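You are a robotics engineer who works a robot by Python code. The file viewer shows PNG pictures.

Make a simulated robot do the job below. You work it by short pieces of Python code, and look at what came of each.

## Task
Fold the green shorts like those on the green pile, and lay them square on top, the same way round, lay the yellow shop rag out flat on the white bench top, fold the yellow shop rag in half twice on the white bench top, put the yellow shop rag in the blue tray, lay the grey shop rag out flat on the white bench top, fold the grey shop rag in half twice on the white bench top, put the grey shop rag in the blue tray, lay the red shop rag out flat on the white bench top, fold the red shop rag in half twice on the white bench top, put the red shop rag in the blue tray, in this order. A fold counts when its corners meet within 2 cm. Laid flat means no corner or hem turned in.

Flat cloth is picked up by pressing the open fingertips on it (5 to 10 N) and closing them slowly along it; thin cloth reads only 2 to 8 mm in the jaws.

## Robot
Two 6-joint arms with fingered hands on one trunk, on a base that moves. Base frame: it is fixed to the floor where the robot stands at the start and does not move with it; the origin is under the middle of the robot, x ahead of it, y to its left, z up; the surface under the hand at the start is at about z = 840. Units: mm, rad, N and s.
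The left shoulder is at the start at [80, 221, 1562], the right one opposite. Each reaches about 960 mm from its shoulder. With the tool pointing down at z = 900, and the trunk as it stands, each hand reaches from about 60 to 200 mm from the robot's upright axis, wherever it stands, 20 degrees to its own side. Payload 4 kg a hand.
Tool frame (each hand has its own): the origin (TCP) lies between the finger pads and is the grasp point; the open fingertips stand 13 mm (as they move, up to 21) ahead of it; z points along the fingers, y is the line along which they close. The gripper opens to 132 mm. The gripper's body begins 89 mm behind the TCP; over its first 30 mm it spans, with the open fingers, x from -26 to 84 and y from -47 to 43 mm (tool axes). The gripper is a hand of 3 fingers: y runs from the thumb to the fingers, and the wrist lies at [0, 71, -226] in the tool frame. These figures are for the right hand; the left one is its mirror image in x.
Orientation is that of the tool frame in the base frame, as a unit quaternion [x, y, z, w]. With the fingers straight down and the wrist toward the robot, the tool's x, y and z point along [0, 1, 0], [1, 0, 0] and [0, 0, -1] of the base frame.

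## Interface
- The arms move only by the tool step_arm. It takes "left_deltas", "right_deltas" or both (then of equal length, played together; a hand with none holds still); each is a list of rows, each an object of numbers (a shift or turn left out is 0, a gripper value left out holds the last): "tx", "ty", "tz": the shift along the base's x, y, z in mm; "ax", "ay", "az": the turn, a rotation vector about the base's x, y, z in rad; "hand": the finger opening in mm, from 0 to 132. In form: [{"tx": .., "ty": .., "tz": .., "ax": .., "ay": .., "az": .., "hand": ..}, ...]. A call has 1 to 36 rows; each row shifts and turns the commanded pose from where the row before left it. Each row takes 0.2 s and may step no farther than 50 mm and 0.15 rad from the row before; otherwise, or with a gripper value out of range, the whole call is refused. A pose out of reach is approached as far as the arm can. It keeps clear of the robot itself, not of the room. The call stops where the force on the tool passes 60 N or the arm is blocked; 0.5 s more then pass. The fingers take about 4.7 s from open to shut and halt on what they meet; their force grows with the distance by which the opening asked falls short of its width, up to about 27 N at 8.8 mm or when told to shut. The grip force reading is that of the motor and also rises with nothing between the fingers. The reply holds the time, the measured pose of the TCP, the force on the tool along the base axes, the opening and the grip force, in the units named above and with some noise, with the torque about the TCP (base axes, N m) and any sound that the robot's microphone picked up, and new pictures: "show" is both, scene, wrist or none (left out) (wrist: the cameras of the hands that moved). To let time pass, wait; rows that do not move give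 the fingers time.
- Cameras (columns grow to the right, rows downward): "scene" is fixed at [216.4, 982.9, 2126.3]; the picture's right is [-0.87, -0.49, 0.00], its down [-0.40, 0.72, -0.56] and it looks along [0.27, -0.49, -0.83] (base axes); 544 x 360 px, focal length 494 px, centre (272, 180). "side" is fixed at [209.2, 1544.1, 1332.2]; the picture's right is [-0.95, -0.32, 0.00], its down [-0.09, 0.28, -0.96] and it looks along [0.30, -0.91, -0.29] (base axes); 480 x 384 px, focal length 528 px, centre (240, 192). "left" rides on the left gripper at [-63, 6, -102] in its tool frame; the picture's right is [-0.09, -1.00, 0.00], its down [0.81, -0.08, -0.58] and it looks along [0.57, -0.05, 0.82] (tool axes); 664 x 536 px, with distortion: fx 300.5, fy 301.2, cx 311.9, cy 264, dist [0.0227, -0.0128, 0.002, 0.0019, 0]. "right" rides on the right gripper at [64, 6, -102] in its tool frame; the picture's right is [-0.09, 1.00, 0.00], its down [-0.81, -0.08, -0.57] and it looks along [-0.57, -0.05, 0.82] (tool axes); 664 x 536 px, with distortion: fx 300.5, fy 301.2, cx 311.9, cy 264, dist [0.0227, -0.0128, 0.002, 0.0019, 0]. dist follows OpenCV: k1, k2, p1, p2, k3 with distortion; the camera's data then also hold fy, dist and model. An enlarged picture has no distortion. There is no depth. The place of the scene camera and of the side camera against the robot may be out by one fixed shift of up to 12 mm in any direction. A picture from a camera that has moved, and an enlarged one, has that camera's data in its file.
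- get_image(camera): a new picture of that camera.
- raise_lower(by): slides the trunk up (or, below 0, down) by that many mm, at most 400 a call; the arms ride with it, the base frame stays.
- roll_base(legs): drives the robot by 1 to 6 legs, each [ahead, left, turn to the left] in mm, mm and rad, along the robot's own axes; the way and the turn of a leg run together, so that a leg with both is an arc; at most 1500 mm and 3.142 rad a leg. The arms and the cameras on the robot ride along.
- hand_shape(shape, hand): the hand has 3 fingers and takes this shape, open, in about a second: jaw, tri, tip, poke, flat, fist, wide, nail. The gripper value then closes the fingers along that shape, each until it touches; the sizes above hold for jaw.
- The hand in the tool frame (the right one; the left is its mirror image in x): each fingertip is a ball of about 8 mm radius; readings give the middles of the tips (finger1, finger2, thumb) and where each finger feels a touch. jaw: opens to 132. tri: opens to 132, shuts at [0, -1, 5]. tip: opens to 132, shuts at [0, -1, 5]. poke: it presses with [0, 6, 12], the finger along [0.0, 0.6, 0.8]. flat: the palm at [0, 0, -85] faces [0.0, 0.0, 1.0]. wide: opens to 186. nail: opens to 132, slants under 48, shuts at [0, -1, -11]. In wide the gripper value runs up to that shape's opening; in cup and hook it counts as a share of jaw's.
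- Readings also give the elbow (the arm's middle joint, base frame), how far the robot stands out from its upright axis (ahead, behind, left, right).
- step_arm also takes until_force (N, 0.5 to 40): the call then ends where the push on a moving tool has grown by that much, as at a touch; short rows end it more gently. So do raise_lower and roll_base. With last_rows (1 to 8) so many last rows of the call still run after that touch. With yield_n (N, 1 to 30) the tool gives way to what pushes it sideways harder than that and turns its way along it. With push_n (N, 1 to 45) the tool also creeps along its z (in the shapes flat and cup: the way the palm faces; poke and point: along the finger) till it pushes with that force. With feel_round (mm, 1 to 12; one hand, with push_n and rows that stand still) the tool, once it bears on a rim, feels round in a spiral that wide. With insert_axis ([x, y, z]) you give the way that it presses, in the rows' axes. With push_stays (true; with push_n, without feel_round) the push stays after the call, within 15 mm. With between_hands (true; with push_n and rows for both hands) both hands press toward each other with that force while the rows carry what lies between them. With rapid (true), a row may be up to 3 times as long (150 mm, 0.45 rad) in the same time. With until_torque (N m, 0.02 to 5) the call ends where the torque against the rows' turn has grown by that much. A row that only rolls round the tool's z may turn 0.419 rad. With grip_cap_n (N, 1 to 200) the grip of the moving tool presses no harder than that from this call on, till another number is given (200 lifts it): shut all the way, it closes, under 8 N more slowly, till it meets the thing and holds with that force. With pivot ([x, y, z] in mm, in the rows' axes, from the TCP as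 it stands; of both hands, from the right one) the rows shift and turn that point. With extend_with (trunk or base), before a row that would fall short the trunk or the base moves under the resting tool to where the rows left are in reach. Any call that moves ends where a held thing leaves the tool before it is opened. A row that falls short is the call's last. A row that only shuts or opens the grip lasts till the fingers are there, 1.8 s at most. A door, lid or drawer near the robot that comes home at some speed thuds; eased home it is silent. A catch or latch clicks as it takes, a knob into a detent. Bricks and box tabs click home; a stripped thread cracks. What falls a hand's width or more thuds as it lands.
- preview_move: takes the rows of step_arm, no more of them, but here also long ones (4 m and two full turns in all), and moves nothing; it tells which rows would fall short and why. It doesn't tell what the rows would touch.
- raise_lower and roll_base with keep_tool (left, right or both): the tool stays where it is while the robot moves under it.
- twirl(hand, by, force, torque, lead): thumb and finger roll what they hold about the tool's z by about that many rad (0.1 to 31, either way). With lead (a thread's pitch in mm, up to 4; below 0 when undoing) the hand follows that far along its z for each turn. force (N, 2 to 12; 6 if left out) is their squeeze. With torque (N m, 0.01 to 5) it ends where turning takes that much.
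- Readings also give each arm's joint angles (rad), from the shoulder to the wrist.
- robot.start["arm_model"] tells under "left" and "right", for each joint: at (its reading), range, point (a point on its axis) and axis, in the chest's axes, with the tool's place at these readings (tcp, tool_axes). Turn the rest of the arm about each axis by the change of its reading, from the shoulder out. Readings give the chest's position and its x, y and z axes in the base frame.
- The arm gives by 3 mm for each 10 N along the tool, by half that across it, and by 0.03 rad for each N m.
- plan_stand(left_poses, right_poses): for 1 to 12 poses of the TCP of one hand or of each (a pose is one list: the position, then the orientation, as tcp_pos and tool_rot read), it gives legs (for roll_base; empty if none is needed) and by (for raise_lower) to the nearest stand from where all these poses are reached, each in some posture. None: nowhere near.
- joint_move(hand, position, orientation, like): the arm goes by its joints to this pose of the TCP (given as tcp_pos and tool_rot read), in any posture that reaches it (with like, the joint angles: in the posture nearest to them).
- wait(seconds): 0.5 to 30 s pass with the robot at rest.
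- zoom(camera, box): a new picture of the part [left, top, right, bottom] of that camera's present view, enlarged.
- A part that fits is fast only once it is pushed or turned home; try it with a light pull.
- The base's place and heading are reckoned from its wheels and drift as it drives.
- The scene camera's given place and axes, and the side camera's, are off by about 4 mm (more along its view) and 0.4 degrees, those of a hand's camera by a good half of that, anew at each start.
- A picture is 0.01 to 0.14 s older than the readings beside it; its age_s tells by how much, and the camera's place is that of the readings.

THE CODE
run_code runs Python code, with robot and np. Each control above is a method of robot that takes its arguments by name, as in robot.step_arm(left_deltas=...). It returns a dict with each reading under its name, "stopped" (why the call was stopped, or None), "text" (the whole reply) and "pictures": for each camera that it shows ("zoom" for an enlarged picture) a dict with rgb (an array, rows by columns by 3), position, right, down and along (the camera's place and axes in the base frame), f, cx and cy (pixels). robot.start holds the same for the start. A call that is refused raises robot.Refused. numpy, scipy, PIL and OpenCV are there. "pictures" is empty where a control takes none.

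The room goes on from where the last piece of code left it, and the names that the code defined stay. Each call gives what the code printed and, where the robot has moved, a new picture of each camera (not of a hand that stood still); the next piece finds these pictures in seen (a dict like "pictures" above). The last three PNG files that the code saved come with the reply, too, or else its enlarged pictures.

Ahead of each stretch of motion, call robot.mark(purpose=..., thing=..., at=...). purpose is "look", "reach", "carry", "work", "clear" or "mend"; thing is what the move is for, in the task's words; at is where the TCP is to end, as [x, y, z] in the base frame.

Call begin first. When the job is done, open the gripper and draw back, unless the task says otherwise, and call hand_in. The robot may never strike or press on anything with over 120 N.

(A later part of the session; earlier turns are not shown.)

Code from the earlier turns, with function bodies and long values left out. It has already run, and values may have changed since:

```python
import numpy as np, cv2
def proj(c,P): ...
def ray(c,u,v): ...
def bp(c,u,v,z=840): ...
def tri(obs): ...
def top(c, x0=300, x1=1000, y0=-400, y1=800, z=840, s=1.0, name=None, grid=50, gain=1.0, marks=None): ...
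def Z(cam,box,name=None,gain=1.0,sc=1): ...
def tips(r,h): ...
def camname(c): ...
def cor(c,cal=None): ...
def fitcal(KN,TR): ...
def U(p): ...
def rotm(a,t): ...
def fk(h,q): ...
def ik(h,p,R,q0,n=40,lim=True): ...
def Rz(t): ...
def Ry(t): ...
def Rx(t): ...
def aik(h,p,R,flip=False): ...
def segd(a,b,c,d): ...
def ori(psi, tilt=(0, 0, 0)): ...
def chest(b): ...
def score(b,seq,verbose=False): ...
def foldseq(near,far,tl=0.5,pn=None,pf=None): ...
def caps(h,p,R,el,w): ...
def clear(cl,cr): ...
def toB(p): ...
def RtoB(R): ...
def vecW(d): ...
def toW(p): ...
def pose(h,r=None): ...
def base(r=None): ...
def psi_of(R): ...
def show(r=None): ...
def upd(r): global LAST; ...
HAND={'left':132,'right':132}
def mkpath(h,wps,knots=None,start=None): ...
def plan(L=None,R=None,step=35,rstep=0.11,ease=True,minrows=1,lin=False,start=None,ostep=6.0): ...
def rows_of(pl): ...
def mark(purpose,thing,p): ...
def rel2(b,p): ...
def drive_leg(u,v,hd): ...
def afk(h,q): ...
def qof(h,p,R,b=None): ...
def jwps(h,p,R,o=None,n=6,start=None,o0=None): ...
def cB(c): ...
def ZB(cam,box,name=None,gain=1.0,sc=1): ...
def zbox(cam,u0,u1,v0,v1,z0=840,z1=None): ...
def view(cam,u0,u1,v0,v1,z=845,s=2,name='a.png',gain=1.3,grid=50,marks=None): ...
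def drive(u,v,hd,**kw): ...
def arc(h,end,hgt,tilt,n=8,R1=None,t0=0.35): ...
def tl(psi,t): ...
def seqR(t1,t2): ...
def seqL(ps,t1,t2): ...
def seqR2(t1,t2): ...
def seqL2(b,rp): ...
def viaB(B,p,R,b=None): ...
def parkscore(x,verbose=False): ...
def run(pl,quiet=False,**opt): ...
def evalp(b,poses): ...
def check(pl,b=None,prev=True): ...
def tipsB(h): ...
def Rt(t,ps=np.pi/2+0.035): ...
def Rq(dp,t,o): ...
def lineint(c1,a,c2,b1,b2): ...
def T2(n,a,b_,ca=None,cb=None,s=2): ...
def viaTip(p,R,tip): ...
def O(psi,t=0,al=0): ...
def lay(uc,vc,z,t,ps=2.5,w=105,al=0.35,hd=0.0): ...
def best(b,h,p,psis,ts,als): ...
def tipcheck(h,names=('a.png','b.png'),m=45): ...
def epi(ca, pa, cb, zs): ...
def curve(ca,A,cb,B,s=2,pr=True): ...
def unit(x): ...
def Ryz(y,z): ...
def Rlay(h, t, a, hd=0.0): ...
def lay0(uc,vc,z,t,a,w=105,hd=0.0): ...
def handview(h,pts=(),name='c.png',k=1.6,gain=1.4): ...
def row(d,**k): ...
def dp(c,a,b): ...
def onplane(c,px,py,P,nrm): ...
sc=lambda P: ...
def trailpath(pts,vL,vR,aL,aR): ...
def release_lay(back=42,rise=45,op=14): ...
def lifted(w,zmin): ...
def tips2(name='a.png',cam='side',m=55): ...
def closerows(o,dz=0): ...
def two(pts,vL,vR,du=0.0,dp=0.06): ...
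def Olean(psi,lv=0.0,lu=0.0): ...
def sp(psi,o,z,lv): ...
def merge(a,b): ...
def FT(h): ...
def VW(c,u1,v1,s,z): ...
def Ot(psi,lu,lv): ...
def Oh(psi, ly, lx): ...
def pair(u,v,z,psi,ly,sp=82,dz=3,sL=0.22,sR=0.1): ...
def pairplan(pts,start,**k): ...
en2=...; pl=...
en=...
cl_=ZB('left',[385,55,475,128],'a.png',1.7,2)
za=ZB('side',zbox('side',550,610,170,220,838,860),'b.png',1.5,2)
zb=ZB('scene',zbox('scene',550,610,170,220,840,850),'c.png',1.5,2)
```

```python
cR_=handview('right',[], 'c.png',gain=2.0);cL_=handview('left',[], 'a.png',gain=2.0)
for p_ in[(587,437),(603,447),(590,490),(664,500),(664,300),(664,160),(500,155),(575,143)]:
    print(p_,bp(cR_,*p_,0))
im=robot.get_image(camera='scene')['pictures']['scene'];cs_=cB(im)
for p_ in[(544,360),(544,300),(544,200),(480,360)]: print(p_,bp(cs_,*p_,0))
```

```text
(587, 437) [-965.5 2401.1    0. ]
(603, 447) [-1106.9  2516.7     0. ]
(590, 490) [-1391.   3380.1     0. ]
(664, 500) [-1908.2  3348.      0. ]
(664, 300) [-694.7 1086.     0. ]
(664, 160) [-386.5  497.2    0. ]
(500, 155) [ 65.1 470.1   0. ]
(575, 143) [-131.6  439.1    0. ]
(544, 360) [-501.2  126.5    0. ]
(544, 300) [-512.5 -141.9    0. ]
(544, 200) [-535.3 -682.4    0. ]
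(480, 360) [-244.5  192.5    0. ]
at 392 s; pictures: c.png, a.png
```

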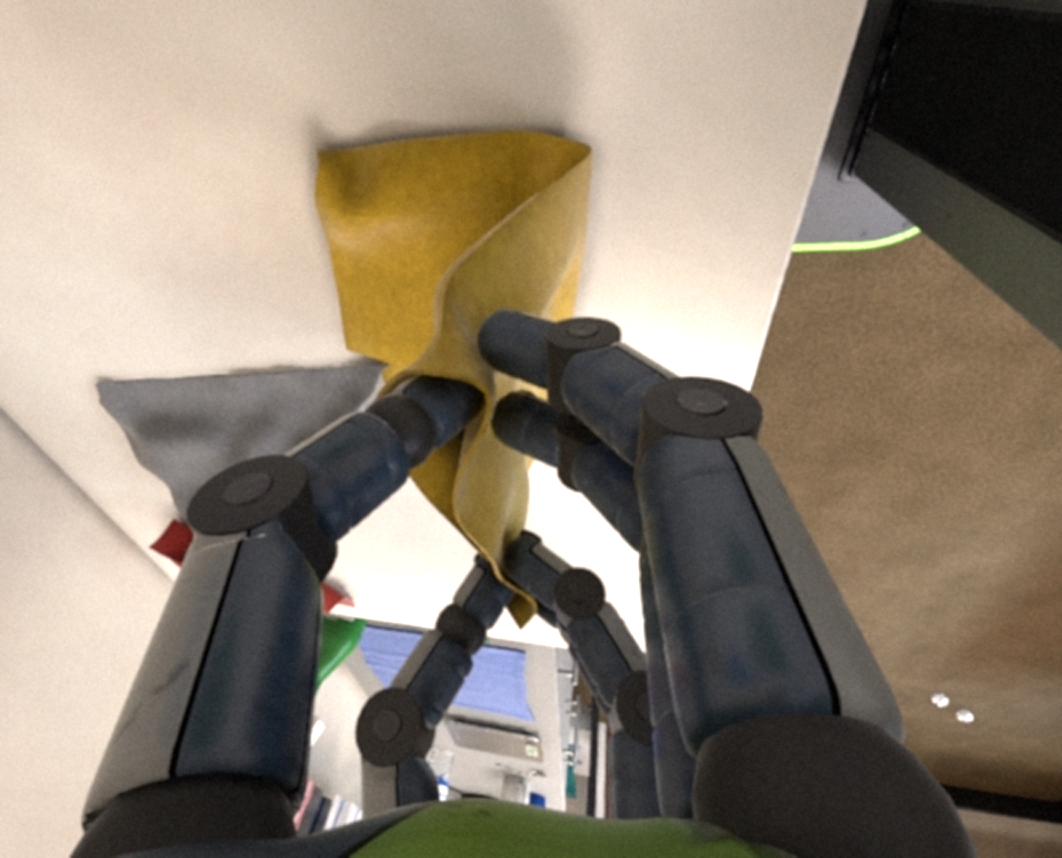

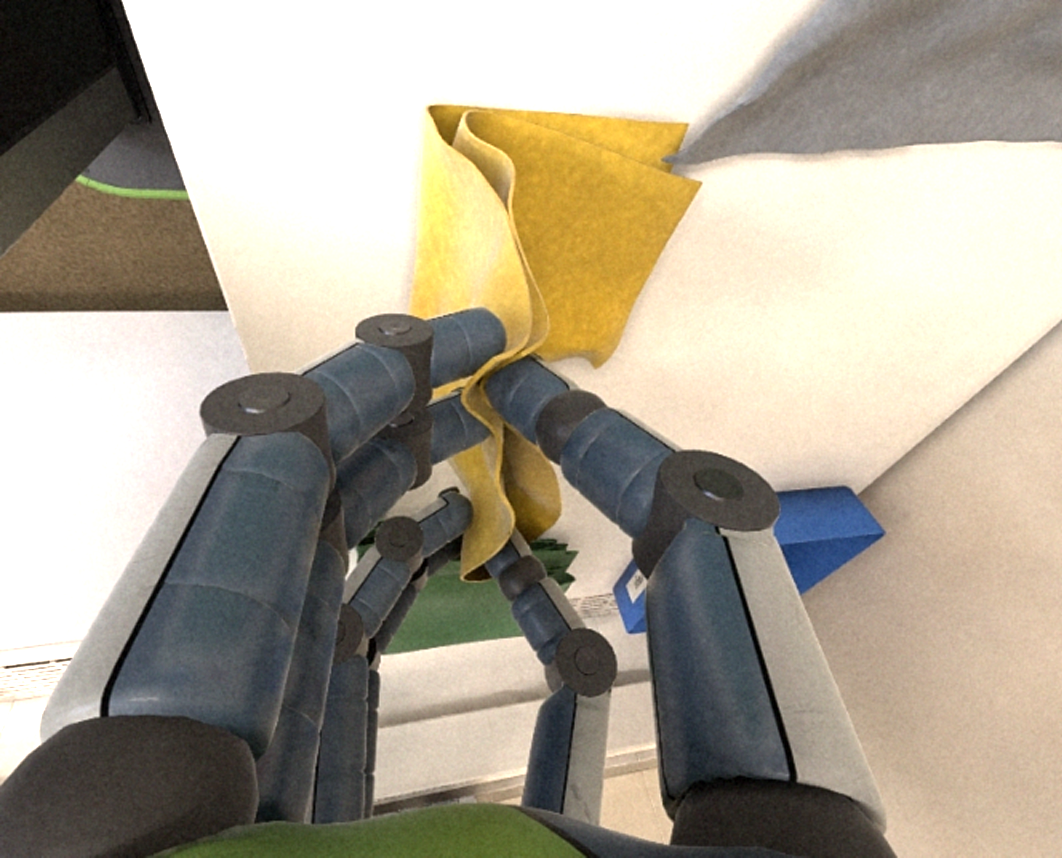

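```python
mark('mend','yellow shop rag',[375,102,925])
r=drive(40,138,0,keep_tool='both')
en={h:pose(h) for h in('left','right')}
pl,en2=pairplan([(432,143,965,np.pi,-0.28),(398,143,940,np.pi,-0.38),(368,143,918,np.pi,-0.45)],en,step=10)
if check(pl):
    run(pl);en=en2
    za=ZB('side',zbox('side',350,640,60,220,835,940),'a.png',1.5,2)
    zb=ZB('scene',zbox('scene',550,610,170,220,840,850),'b.png',1.5,2)
```

```text
t 395.4 stopped None base [  38.75  138.54   -0.   1535.2 ]
left [459.8 184.5 986.8] psi -3.12 z [ 0.19 -0.22 -0.96] F [ 0.9 -6.9 14.4] open 0.0 grip 10.5 q [-0.51 -0.32  2.06 -0.33 -0.88 -2.46]
right [459.2 100.7 982.1] psi 3.13 z [ 0.19  0.1  -0.98] F [ 1.9  2.2 -1.4] open 0.0 grip 9.7 q [-0.62 -0.27  2.03 -0.49 -0.99 -2.37]
  | stops so far: 1, the hardest at 65 N
rows 14 margin(row,joint) {'left': (0.51, 0, 2), 'right': (0.55, 0, 2)} clear (28, 14)
every row is in reach
t 398.9 stopped None base [  37.93  138.54   -0.   1535.2 ]
left [367.7 183.4 921.1] psi -3.09 z [ 0.43 -0.21 -0.88] F [ 0.4 -7.  14.9] open 0.0 grip 9.7 q [-0.97 -0.56  1.92 -1.21 -0.81 -1.43]
right [367.4 102.  915.4] psi 3.12 z [ 0.43  0.1  -0.9 ] F [ 2.5  3.  -0.7] open 0.0 grip 9.8 q [-1.08 -0.49  1.88 -1.19 -0.98 -1.52]
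  | left joints allow a turn about the tool's z of: [0.524, -5.236]
  | right joints allow a turn about the tool's z of: [5.061, -0.698]
  | stops so far: 1, the hardest at 65 N
at 399 s; pictures: scene, right, left, side, a.png, b.png
```

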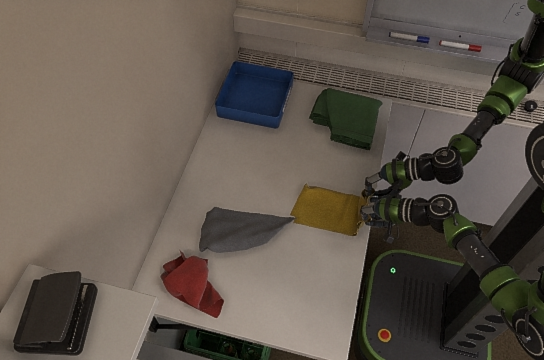

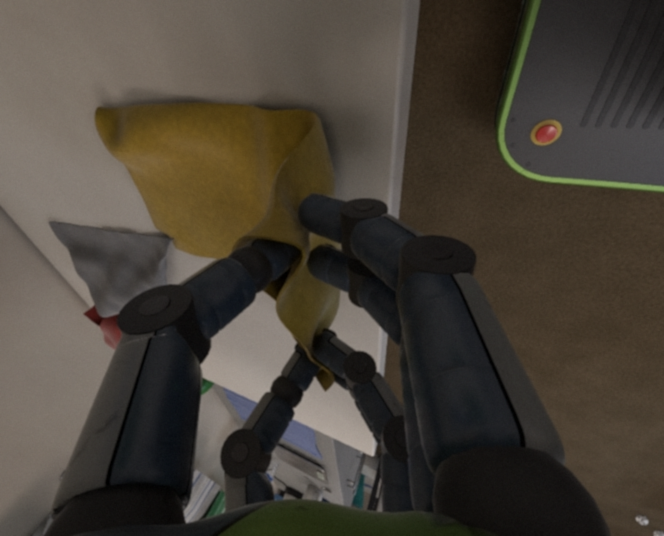

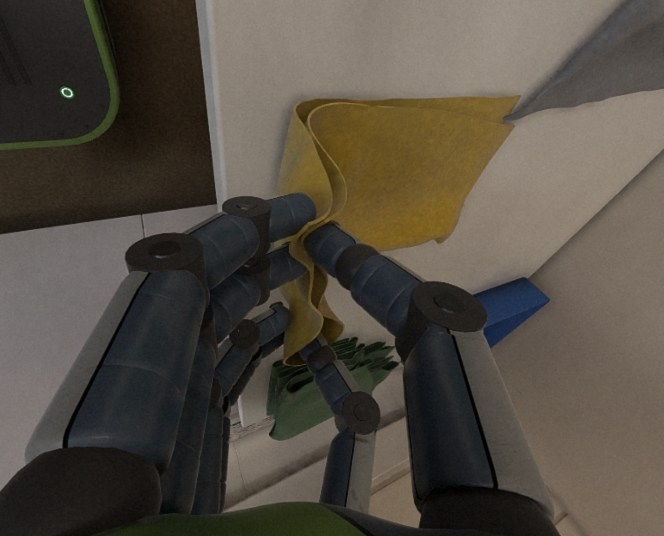

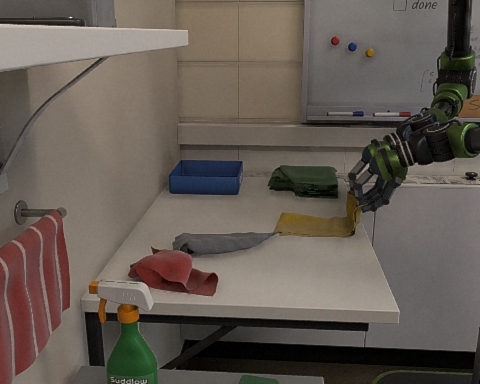

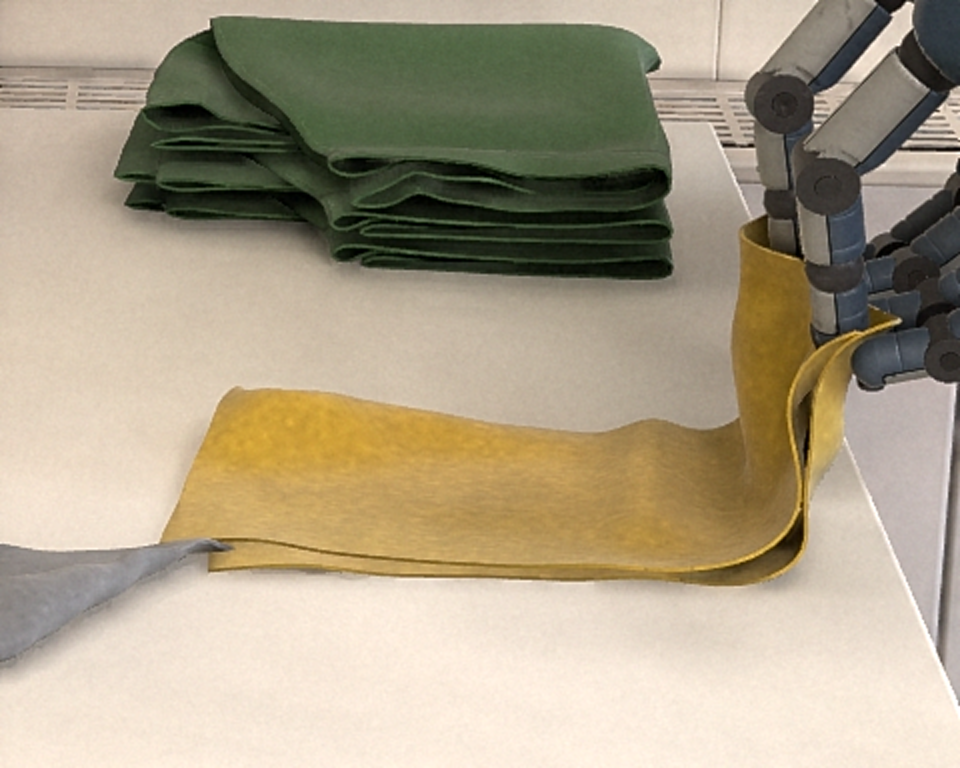

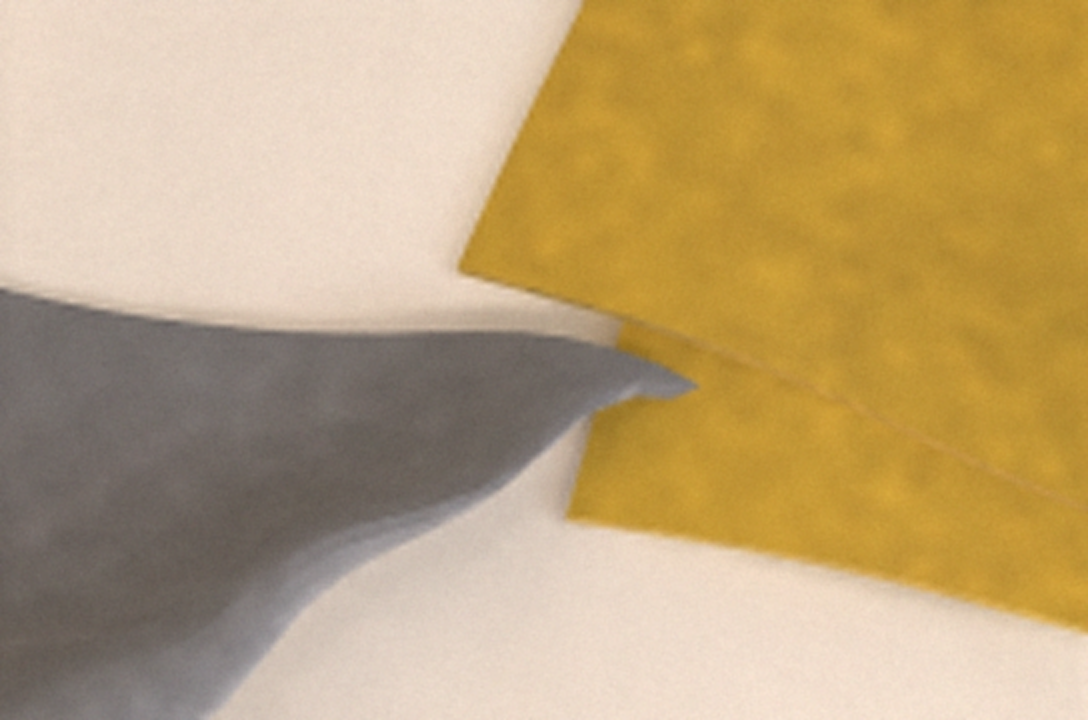

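```python
pl,en2=pairplan([(345,143,903,np.pi,-0.52),(328,143,893,np.pi,-0.58)],en,step=6)
if check(pl):
    run(pl);en=en2
    za=ZB('side',zbox('side',310,640,60,220,835,940),'a.png',1.5,2)
    zb=ZB('scene',zbox('scene',550,610,170,220,840,850),'b.png',1.5,2)
```

```text
rows 10 margin(row,joint) {'left': (0.55, 10, 0), 'right': (0.49, 10, 0)} clear (27, 10)
every row is in reach
t 401.3 stopped None base [  38.15  138.59   -0.   1535.2 ]
left [327.5 184.  896.1] psi -3.07 z [ 0.54 -0.2  -0.81] F [ 0.5 -6.8 14.6] open 0.0 grip 9.9 q [-1.36 -0.57  1.78 -1.41 -1.17 -1.07]
right [327.4 101.7 890.1] psi 3.11 z [ 0.54  0.1  -0.83] F [ 2.4  3.2 -0.4] open 0.0 grip 10.3 q [-1.4  -0.5   1.73 -1.36 -1.27 -1.2 ]
  | left joints allow a turn about the tool's z of: [0.873, -5.061]
  | right joints allow a turn about the tool's z of: [4.712, -1.047]
  | stops so far: 1, the hardest at 65 N
at 401 s; pictures: scene, right, left, side, a.png, b.png
```

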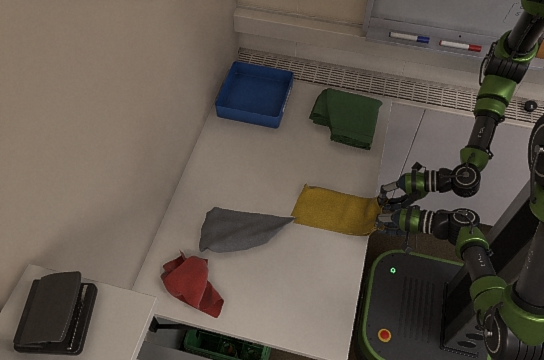

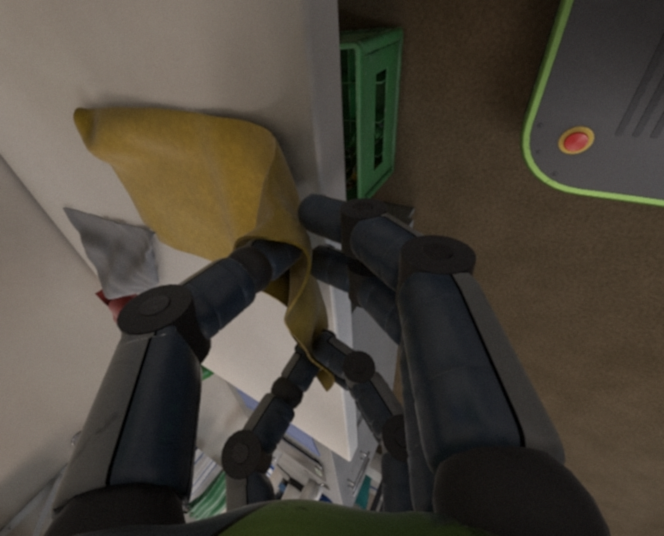

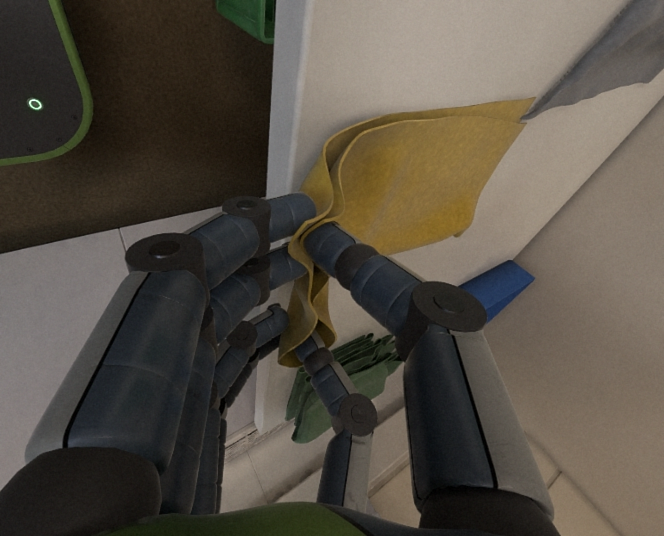

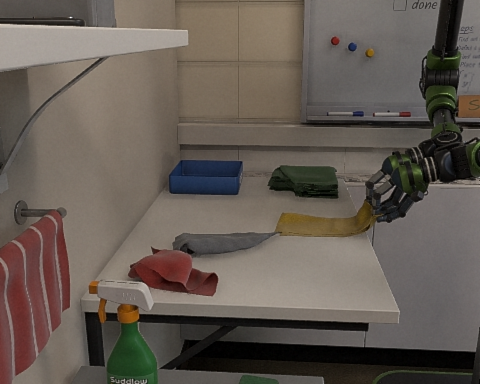

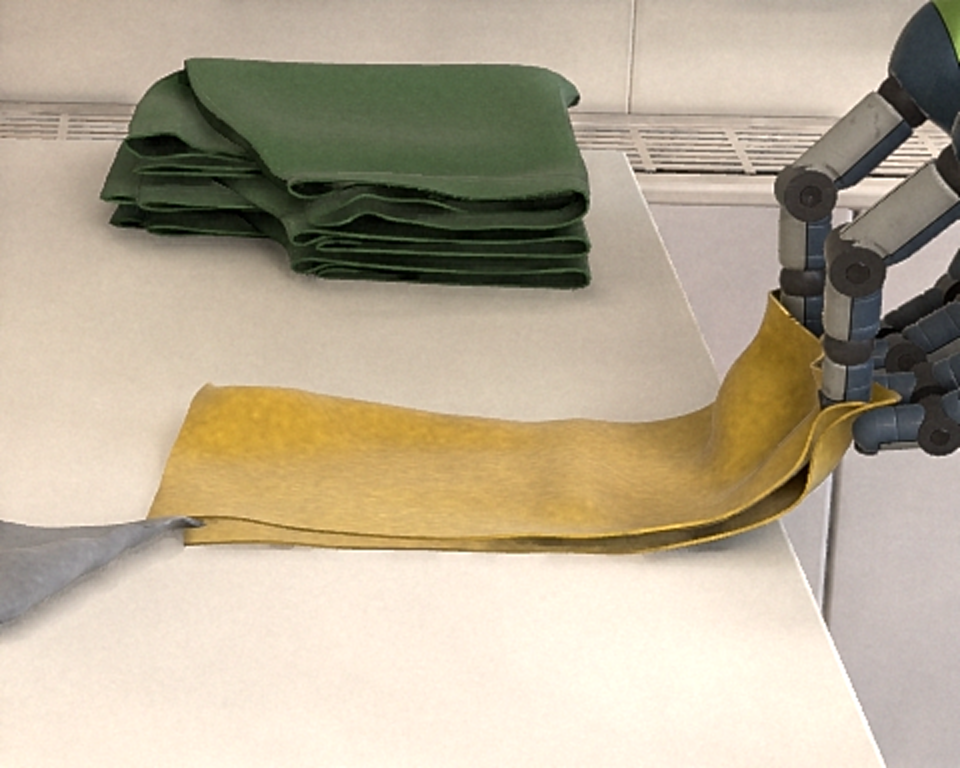

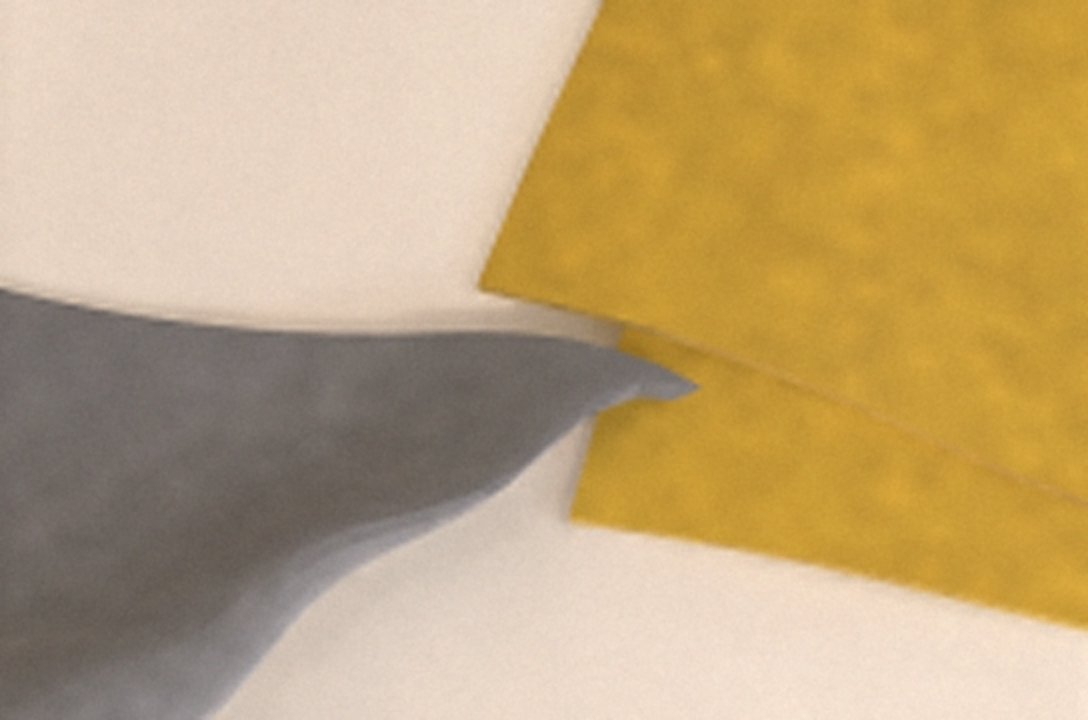

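```python
pl,en2=pairplan([(315,143,888,np.pi,-0.62)],en,step=4,ease=False)
if check(pl):
    run(pl);en=en2
    za=ZB('side',zbox('side',310,640,60,220,835,940),'a.png',1.5,2)
    zb=ZB('scene',zbox('scene',550,610,170,220,840,850),'b.png',1.5,2)
```

```text
rows 4 margin(row,joint) {'left': (0.41, 4, 0), 'right': (0.38, 4, 0)} clear (26, 2)
every row is in reach
t 402.4 stopped None base [  38.27  138.66   -0.   1535.2 ]
left [315.  183.9 891.2] psi -3.06 z [ 0.58 -0.2  -0.79] F [ 0.7 -7.3 14.1] open 0.0 grip 9.8 q [-1.5  -0.56  1.73 -1.42 -1.31 -1.01]
right [315.1 101.7 886.5] psi 3.1 z [ 0.58  0.09 -0.81] F [ 2.9  3.2 -0.8] open 0.0 grip 9.7 q [-1.52 -0.48  1.69 -1.37 -1.39 -1.14]
  | left joints allow a turn about the tool's z of: [1.047, -4.887]
  | right joints allow a turn about the tool's z of: [4.712, -1.222]
  | stops so far: 1, the hardest at 65 N
at 402 s; pictures: scene, right, left, side, a.png, b.png
```

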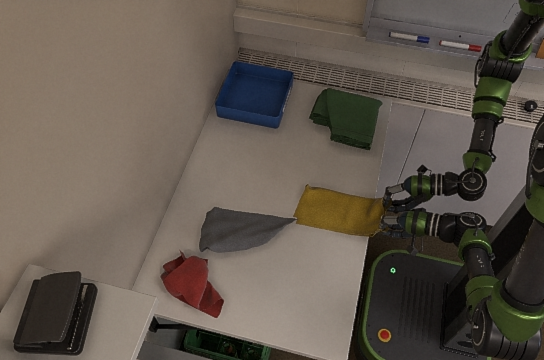

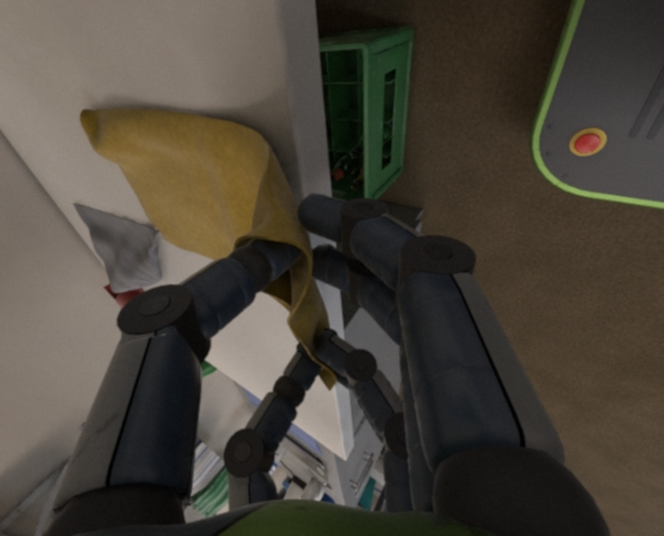

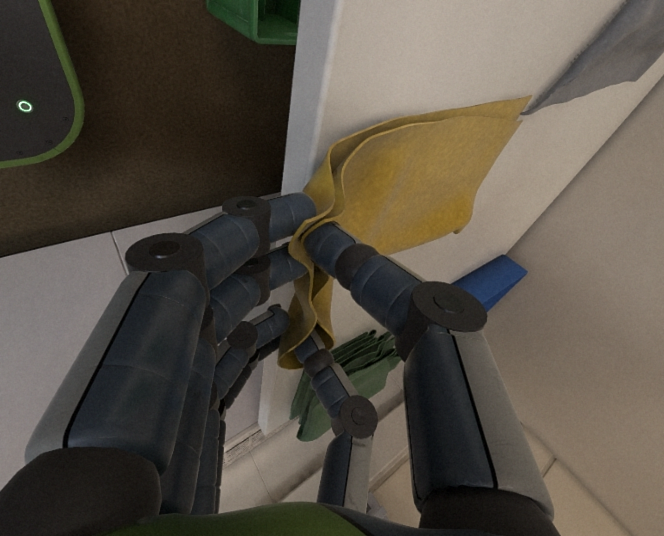

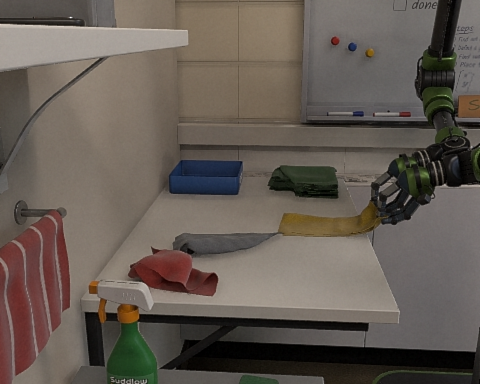

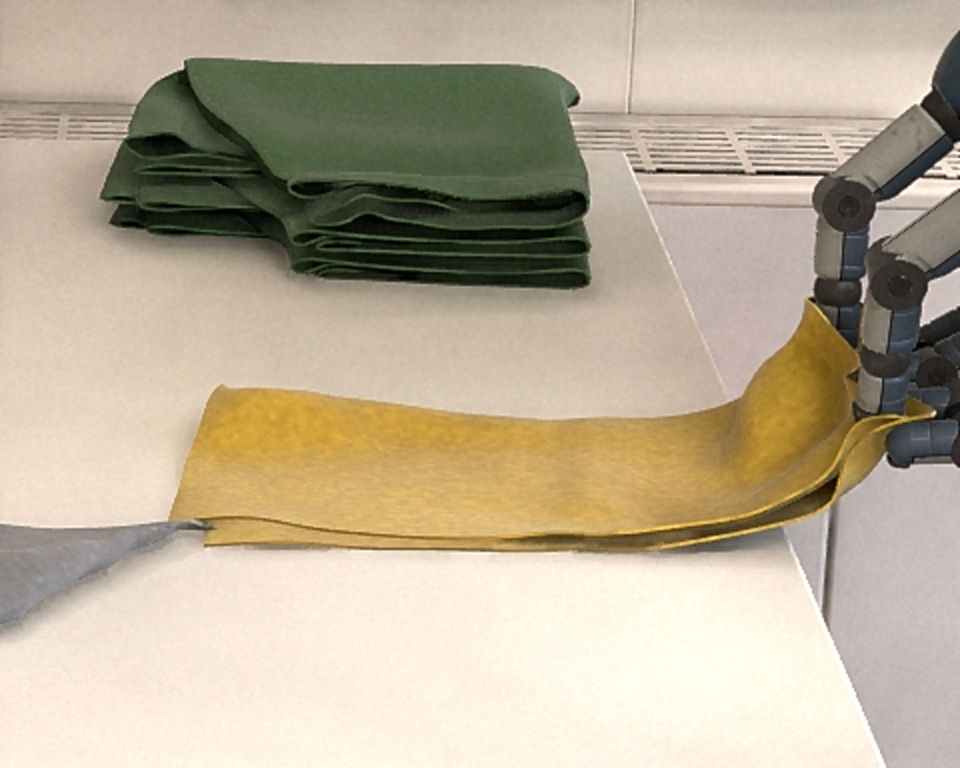

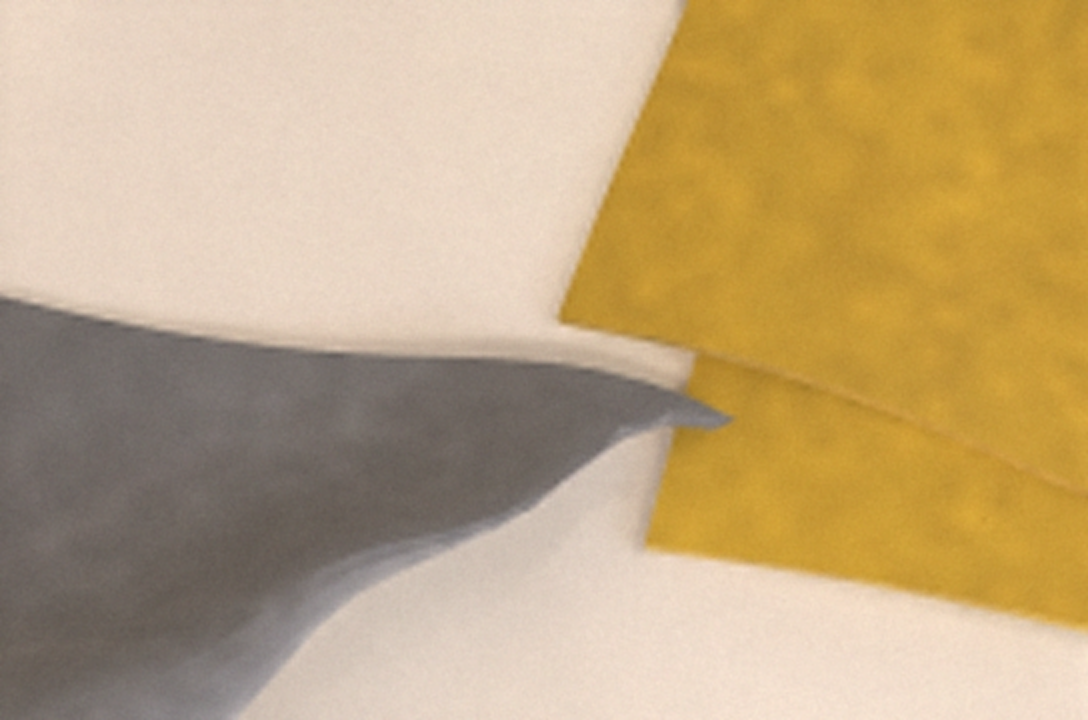

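```python
pl,en2=pairplan([(306,143,883,np.pi,-0.63)],en,step=4,ease=False)
if check(pl):
    run(pl);en=en2
    za=ZB('side',zbox('side',540,590,180,215,839,850),'a.png',1.5,2)
    zb=ZB('scene',zbox('scene',550,610,170,220,840,850),'b.png',1.5,2)
```

```text
rows 3 margin(row,joint) {'left': (0.33, 3, 0), 'right': (0.32, 3, 0)} clear (26, 0)
every row is in reach
t 403.4 stopped None base [  38.15  138.59   -0.   1535.2 ]
left [305.6 184.6 886.3] psi -3.05 z [ 0.58 -0.21 -0.79] F [ 0.9 -7.5 14.7] open 0.0 grip 9.8 q [-1.58 -0.55  1.7  -1.4  -1.38 -0.97]
right [305.8 102.3 881. ] psi 3.11 z [ 0.59  0.09 -0.8 ] F [ 2.7  2.9 -0.8] open 0.0 grip 9.9 q [-1.58 -0.47  1.66 -1.36 -1.44 -1.12]
  | left joints allow a turn about the tool's z of: [1.222, -4.712]
  | right joints allow a turn about the tool's z of: [4.538, -1.222]
  | stops so far: 1, the hardest at 65 N
at 404 s; pictures: scene, right, left, side, a.png, b.png
```

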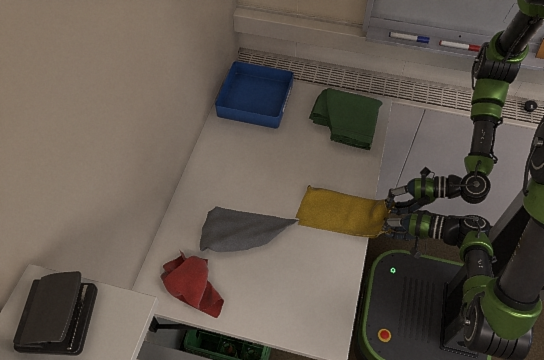

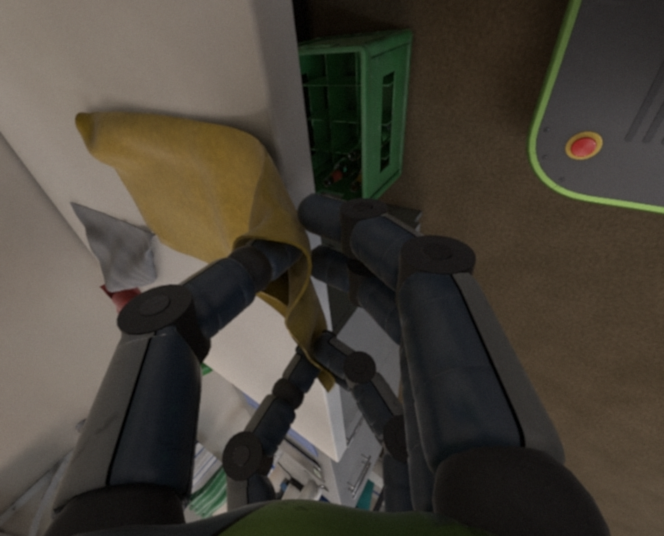

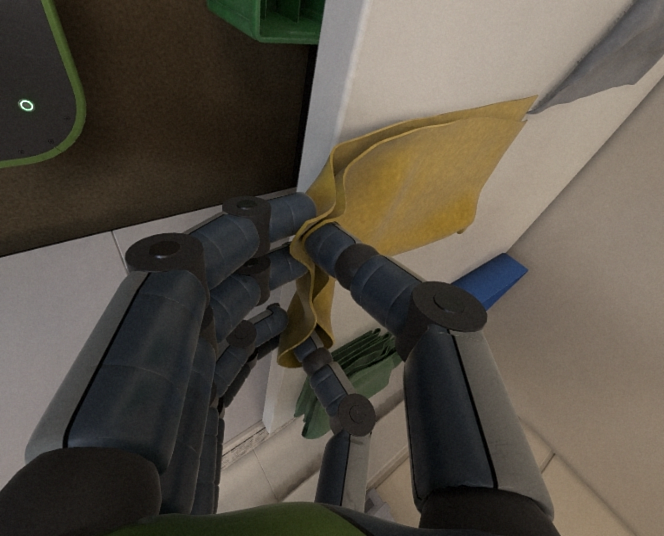

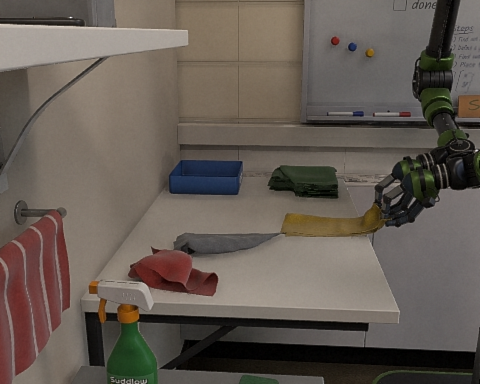

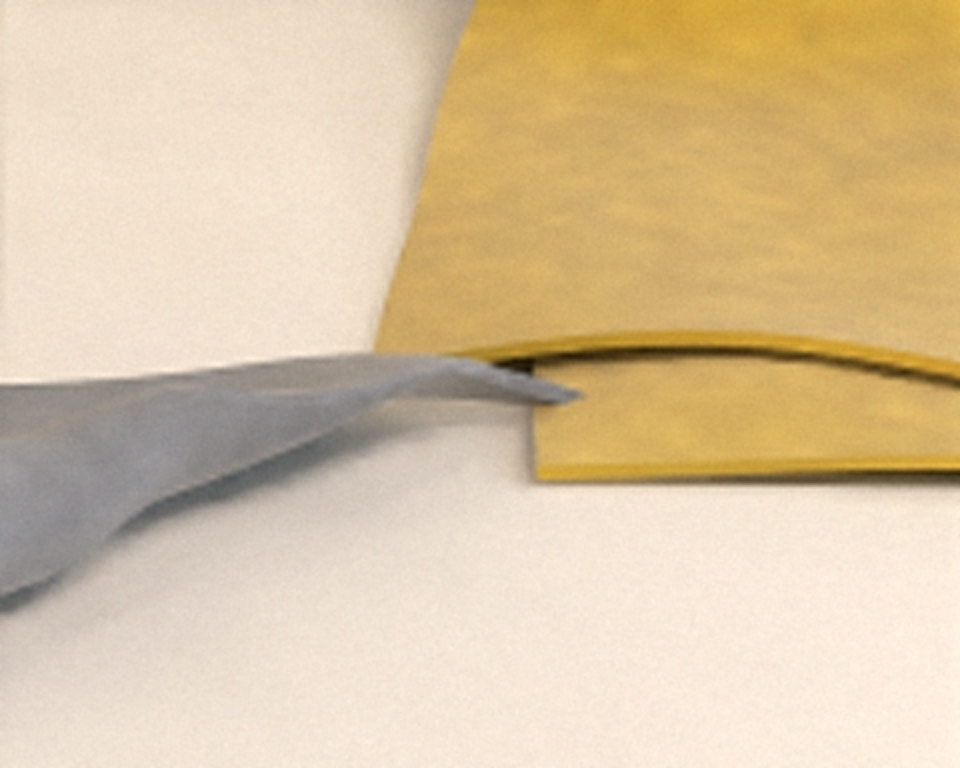

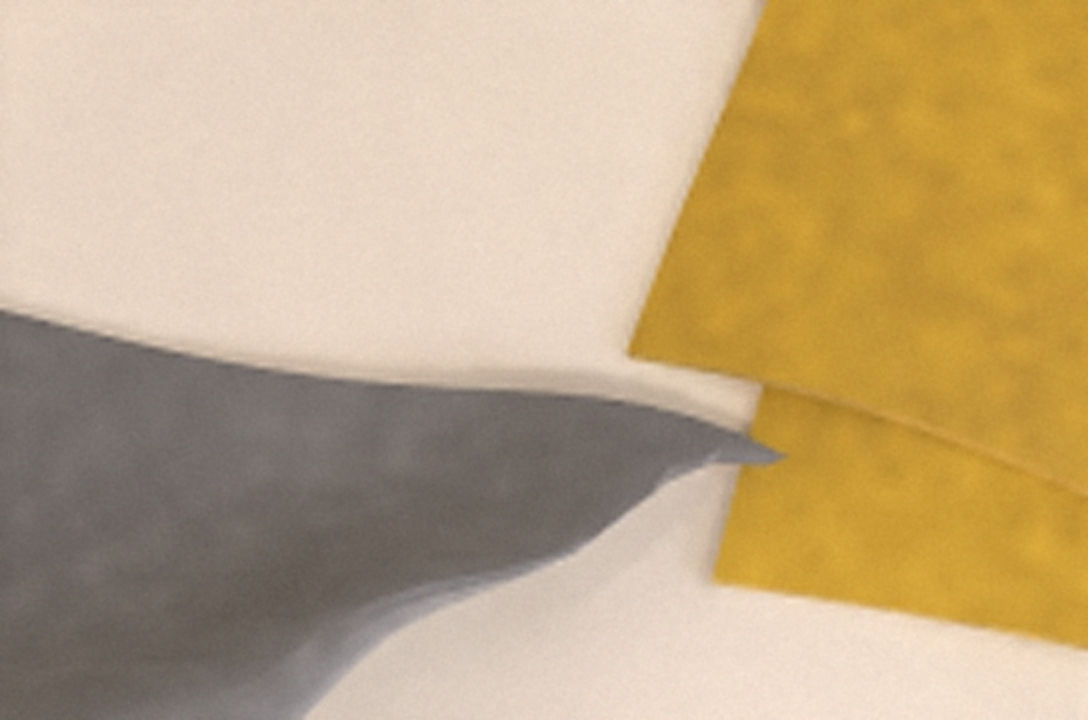

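```python
A_=bp(zb,716/2,581/2,842.5);W_=bp(zb,630/2,356/2,842.5);print(A_,W_)
pL,RL=en['left']
psW=-1.75
RW=Oh(psW,0.03,0.0);pW=np.array([W_[0]-12,W_[1]-28.5,851.8]);print(pW)
r=None
WL=[(pL+[-8,25,2],Oh(np.pi+0.05,-0.6,-0.25),18),(pL+[-2,58,14],Oh(np.pi+0.15,-0.52,-0.25),22),(np.array([380,250,935.]),Oh(np.pi+0.6,-0.25,-0.25),23),(np.array([500,205,925.]),Oh(psW-0.25,-0.02,-0.12),23),(pW+[-3,4,42],Oh(psW,0.03,-0.03),23),(pW+[0,0,20],RW,23)]
pl=plan(L=WL,step=30,start={'left':(pL,RL)});pl['left'][2][:]=np.maximum(pl['left'][2],18)
ok=check(pl)
print(qof('left',pW,RW))
```

```text
[560.2 212.5 842.5] [573.1 191.4 842.5]
[561.1 162.9 851.8]
rows 20 margin(row,joint) {'left': (0.28, 3, 0)} clear (25, 0)
every row is in reach
[-0.53281597  0.42129134  0.86816457 -0.61995574 -1.5595508  -1.12194106]
at 404 s; pictures: scene, side
```

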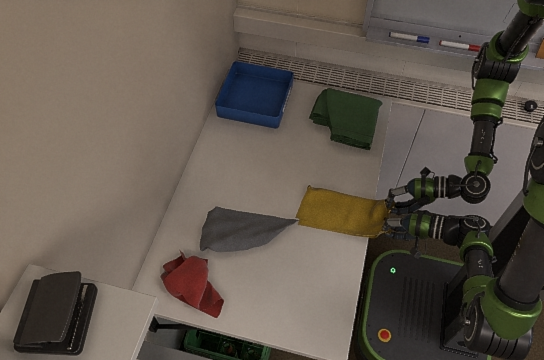

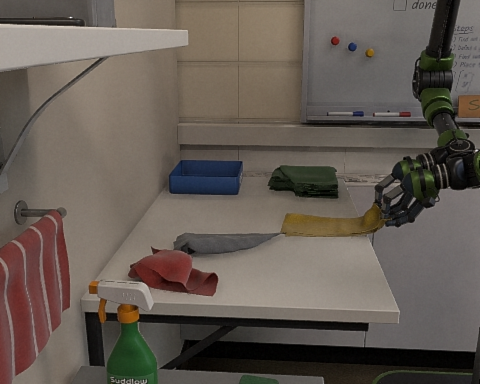

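```python
mark('mend','yellow shop rag',pW)
r=upd(robot.step_arm(left_deltas=[{'hand':18}]));HAND['left']=18
pl=plan(L=WL,step=30,start={'left':(pL,RL)})
run(pl)
cl_=handview('left',[A_,W_], 'c.png')
za=ZB('side',zbox('side',280,640,60,220,800,940),'a.png',1.5,2)
zb=view('scene',270,620,20,280,843,2.8,'b.png')
```

```text
t 409.5 stopped None base [  39.69  137.37   -0.   1535.2 ]
left [561.  163.3 872.3] psi -1.75 z [-0.01 -0.03 -1.  ] F [ 0.9 -6.3 12.3] open 22.3 grip 0.0 q [-0.54  0.38  1.01 -0.62 -1.64 -1.17]
right [306.6 101.2 880.4] psi 3.1 z [ 0.59  0.09 -0.81] F [ 2.5  3.3 -0.8] open 0.0 grip 10.2 q [-1.58 -0.47  1.66 -1.36 -1.45 -1.12]
  | left joints allow a turn about the tool's z of: [1.571, -4.363]
  | stops so far: 1, the hardest at 65 N
at 409 s; pictures: scene, left, side, c.png, a.png, b.png
```

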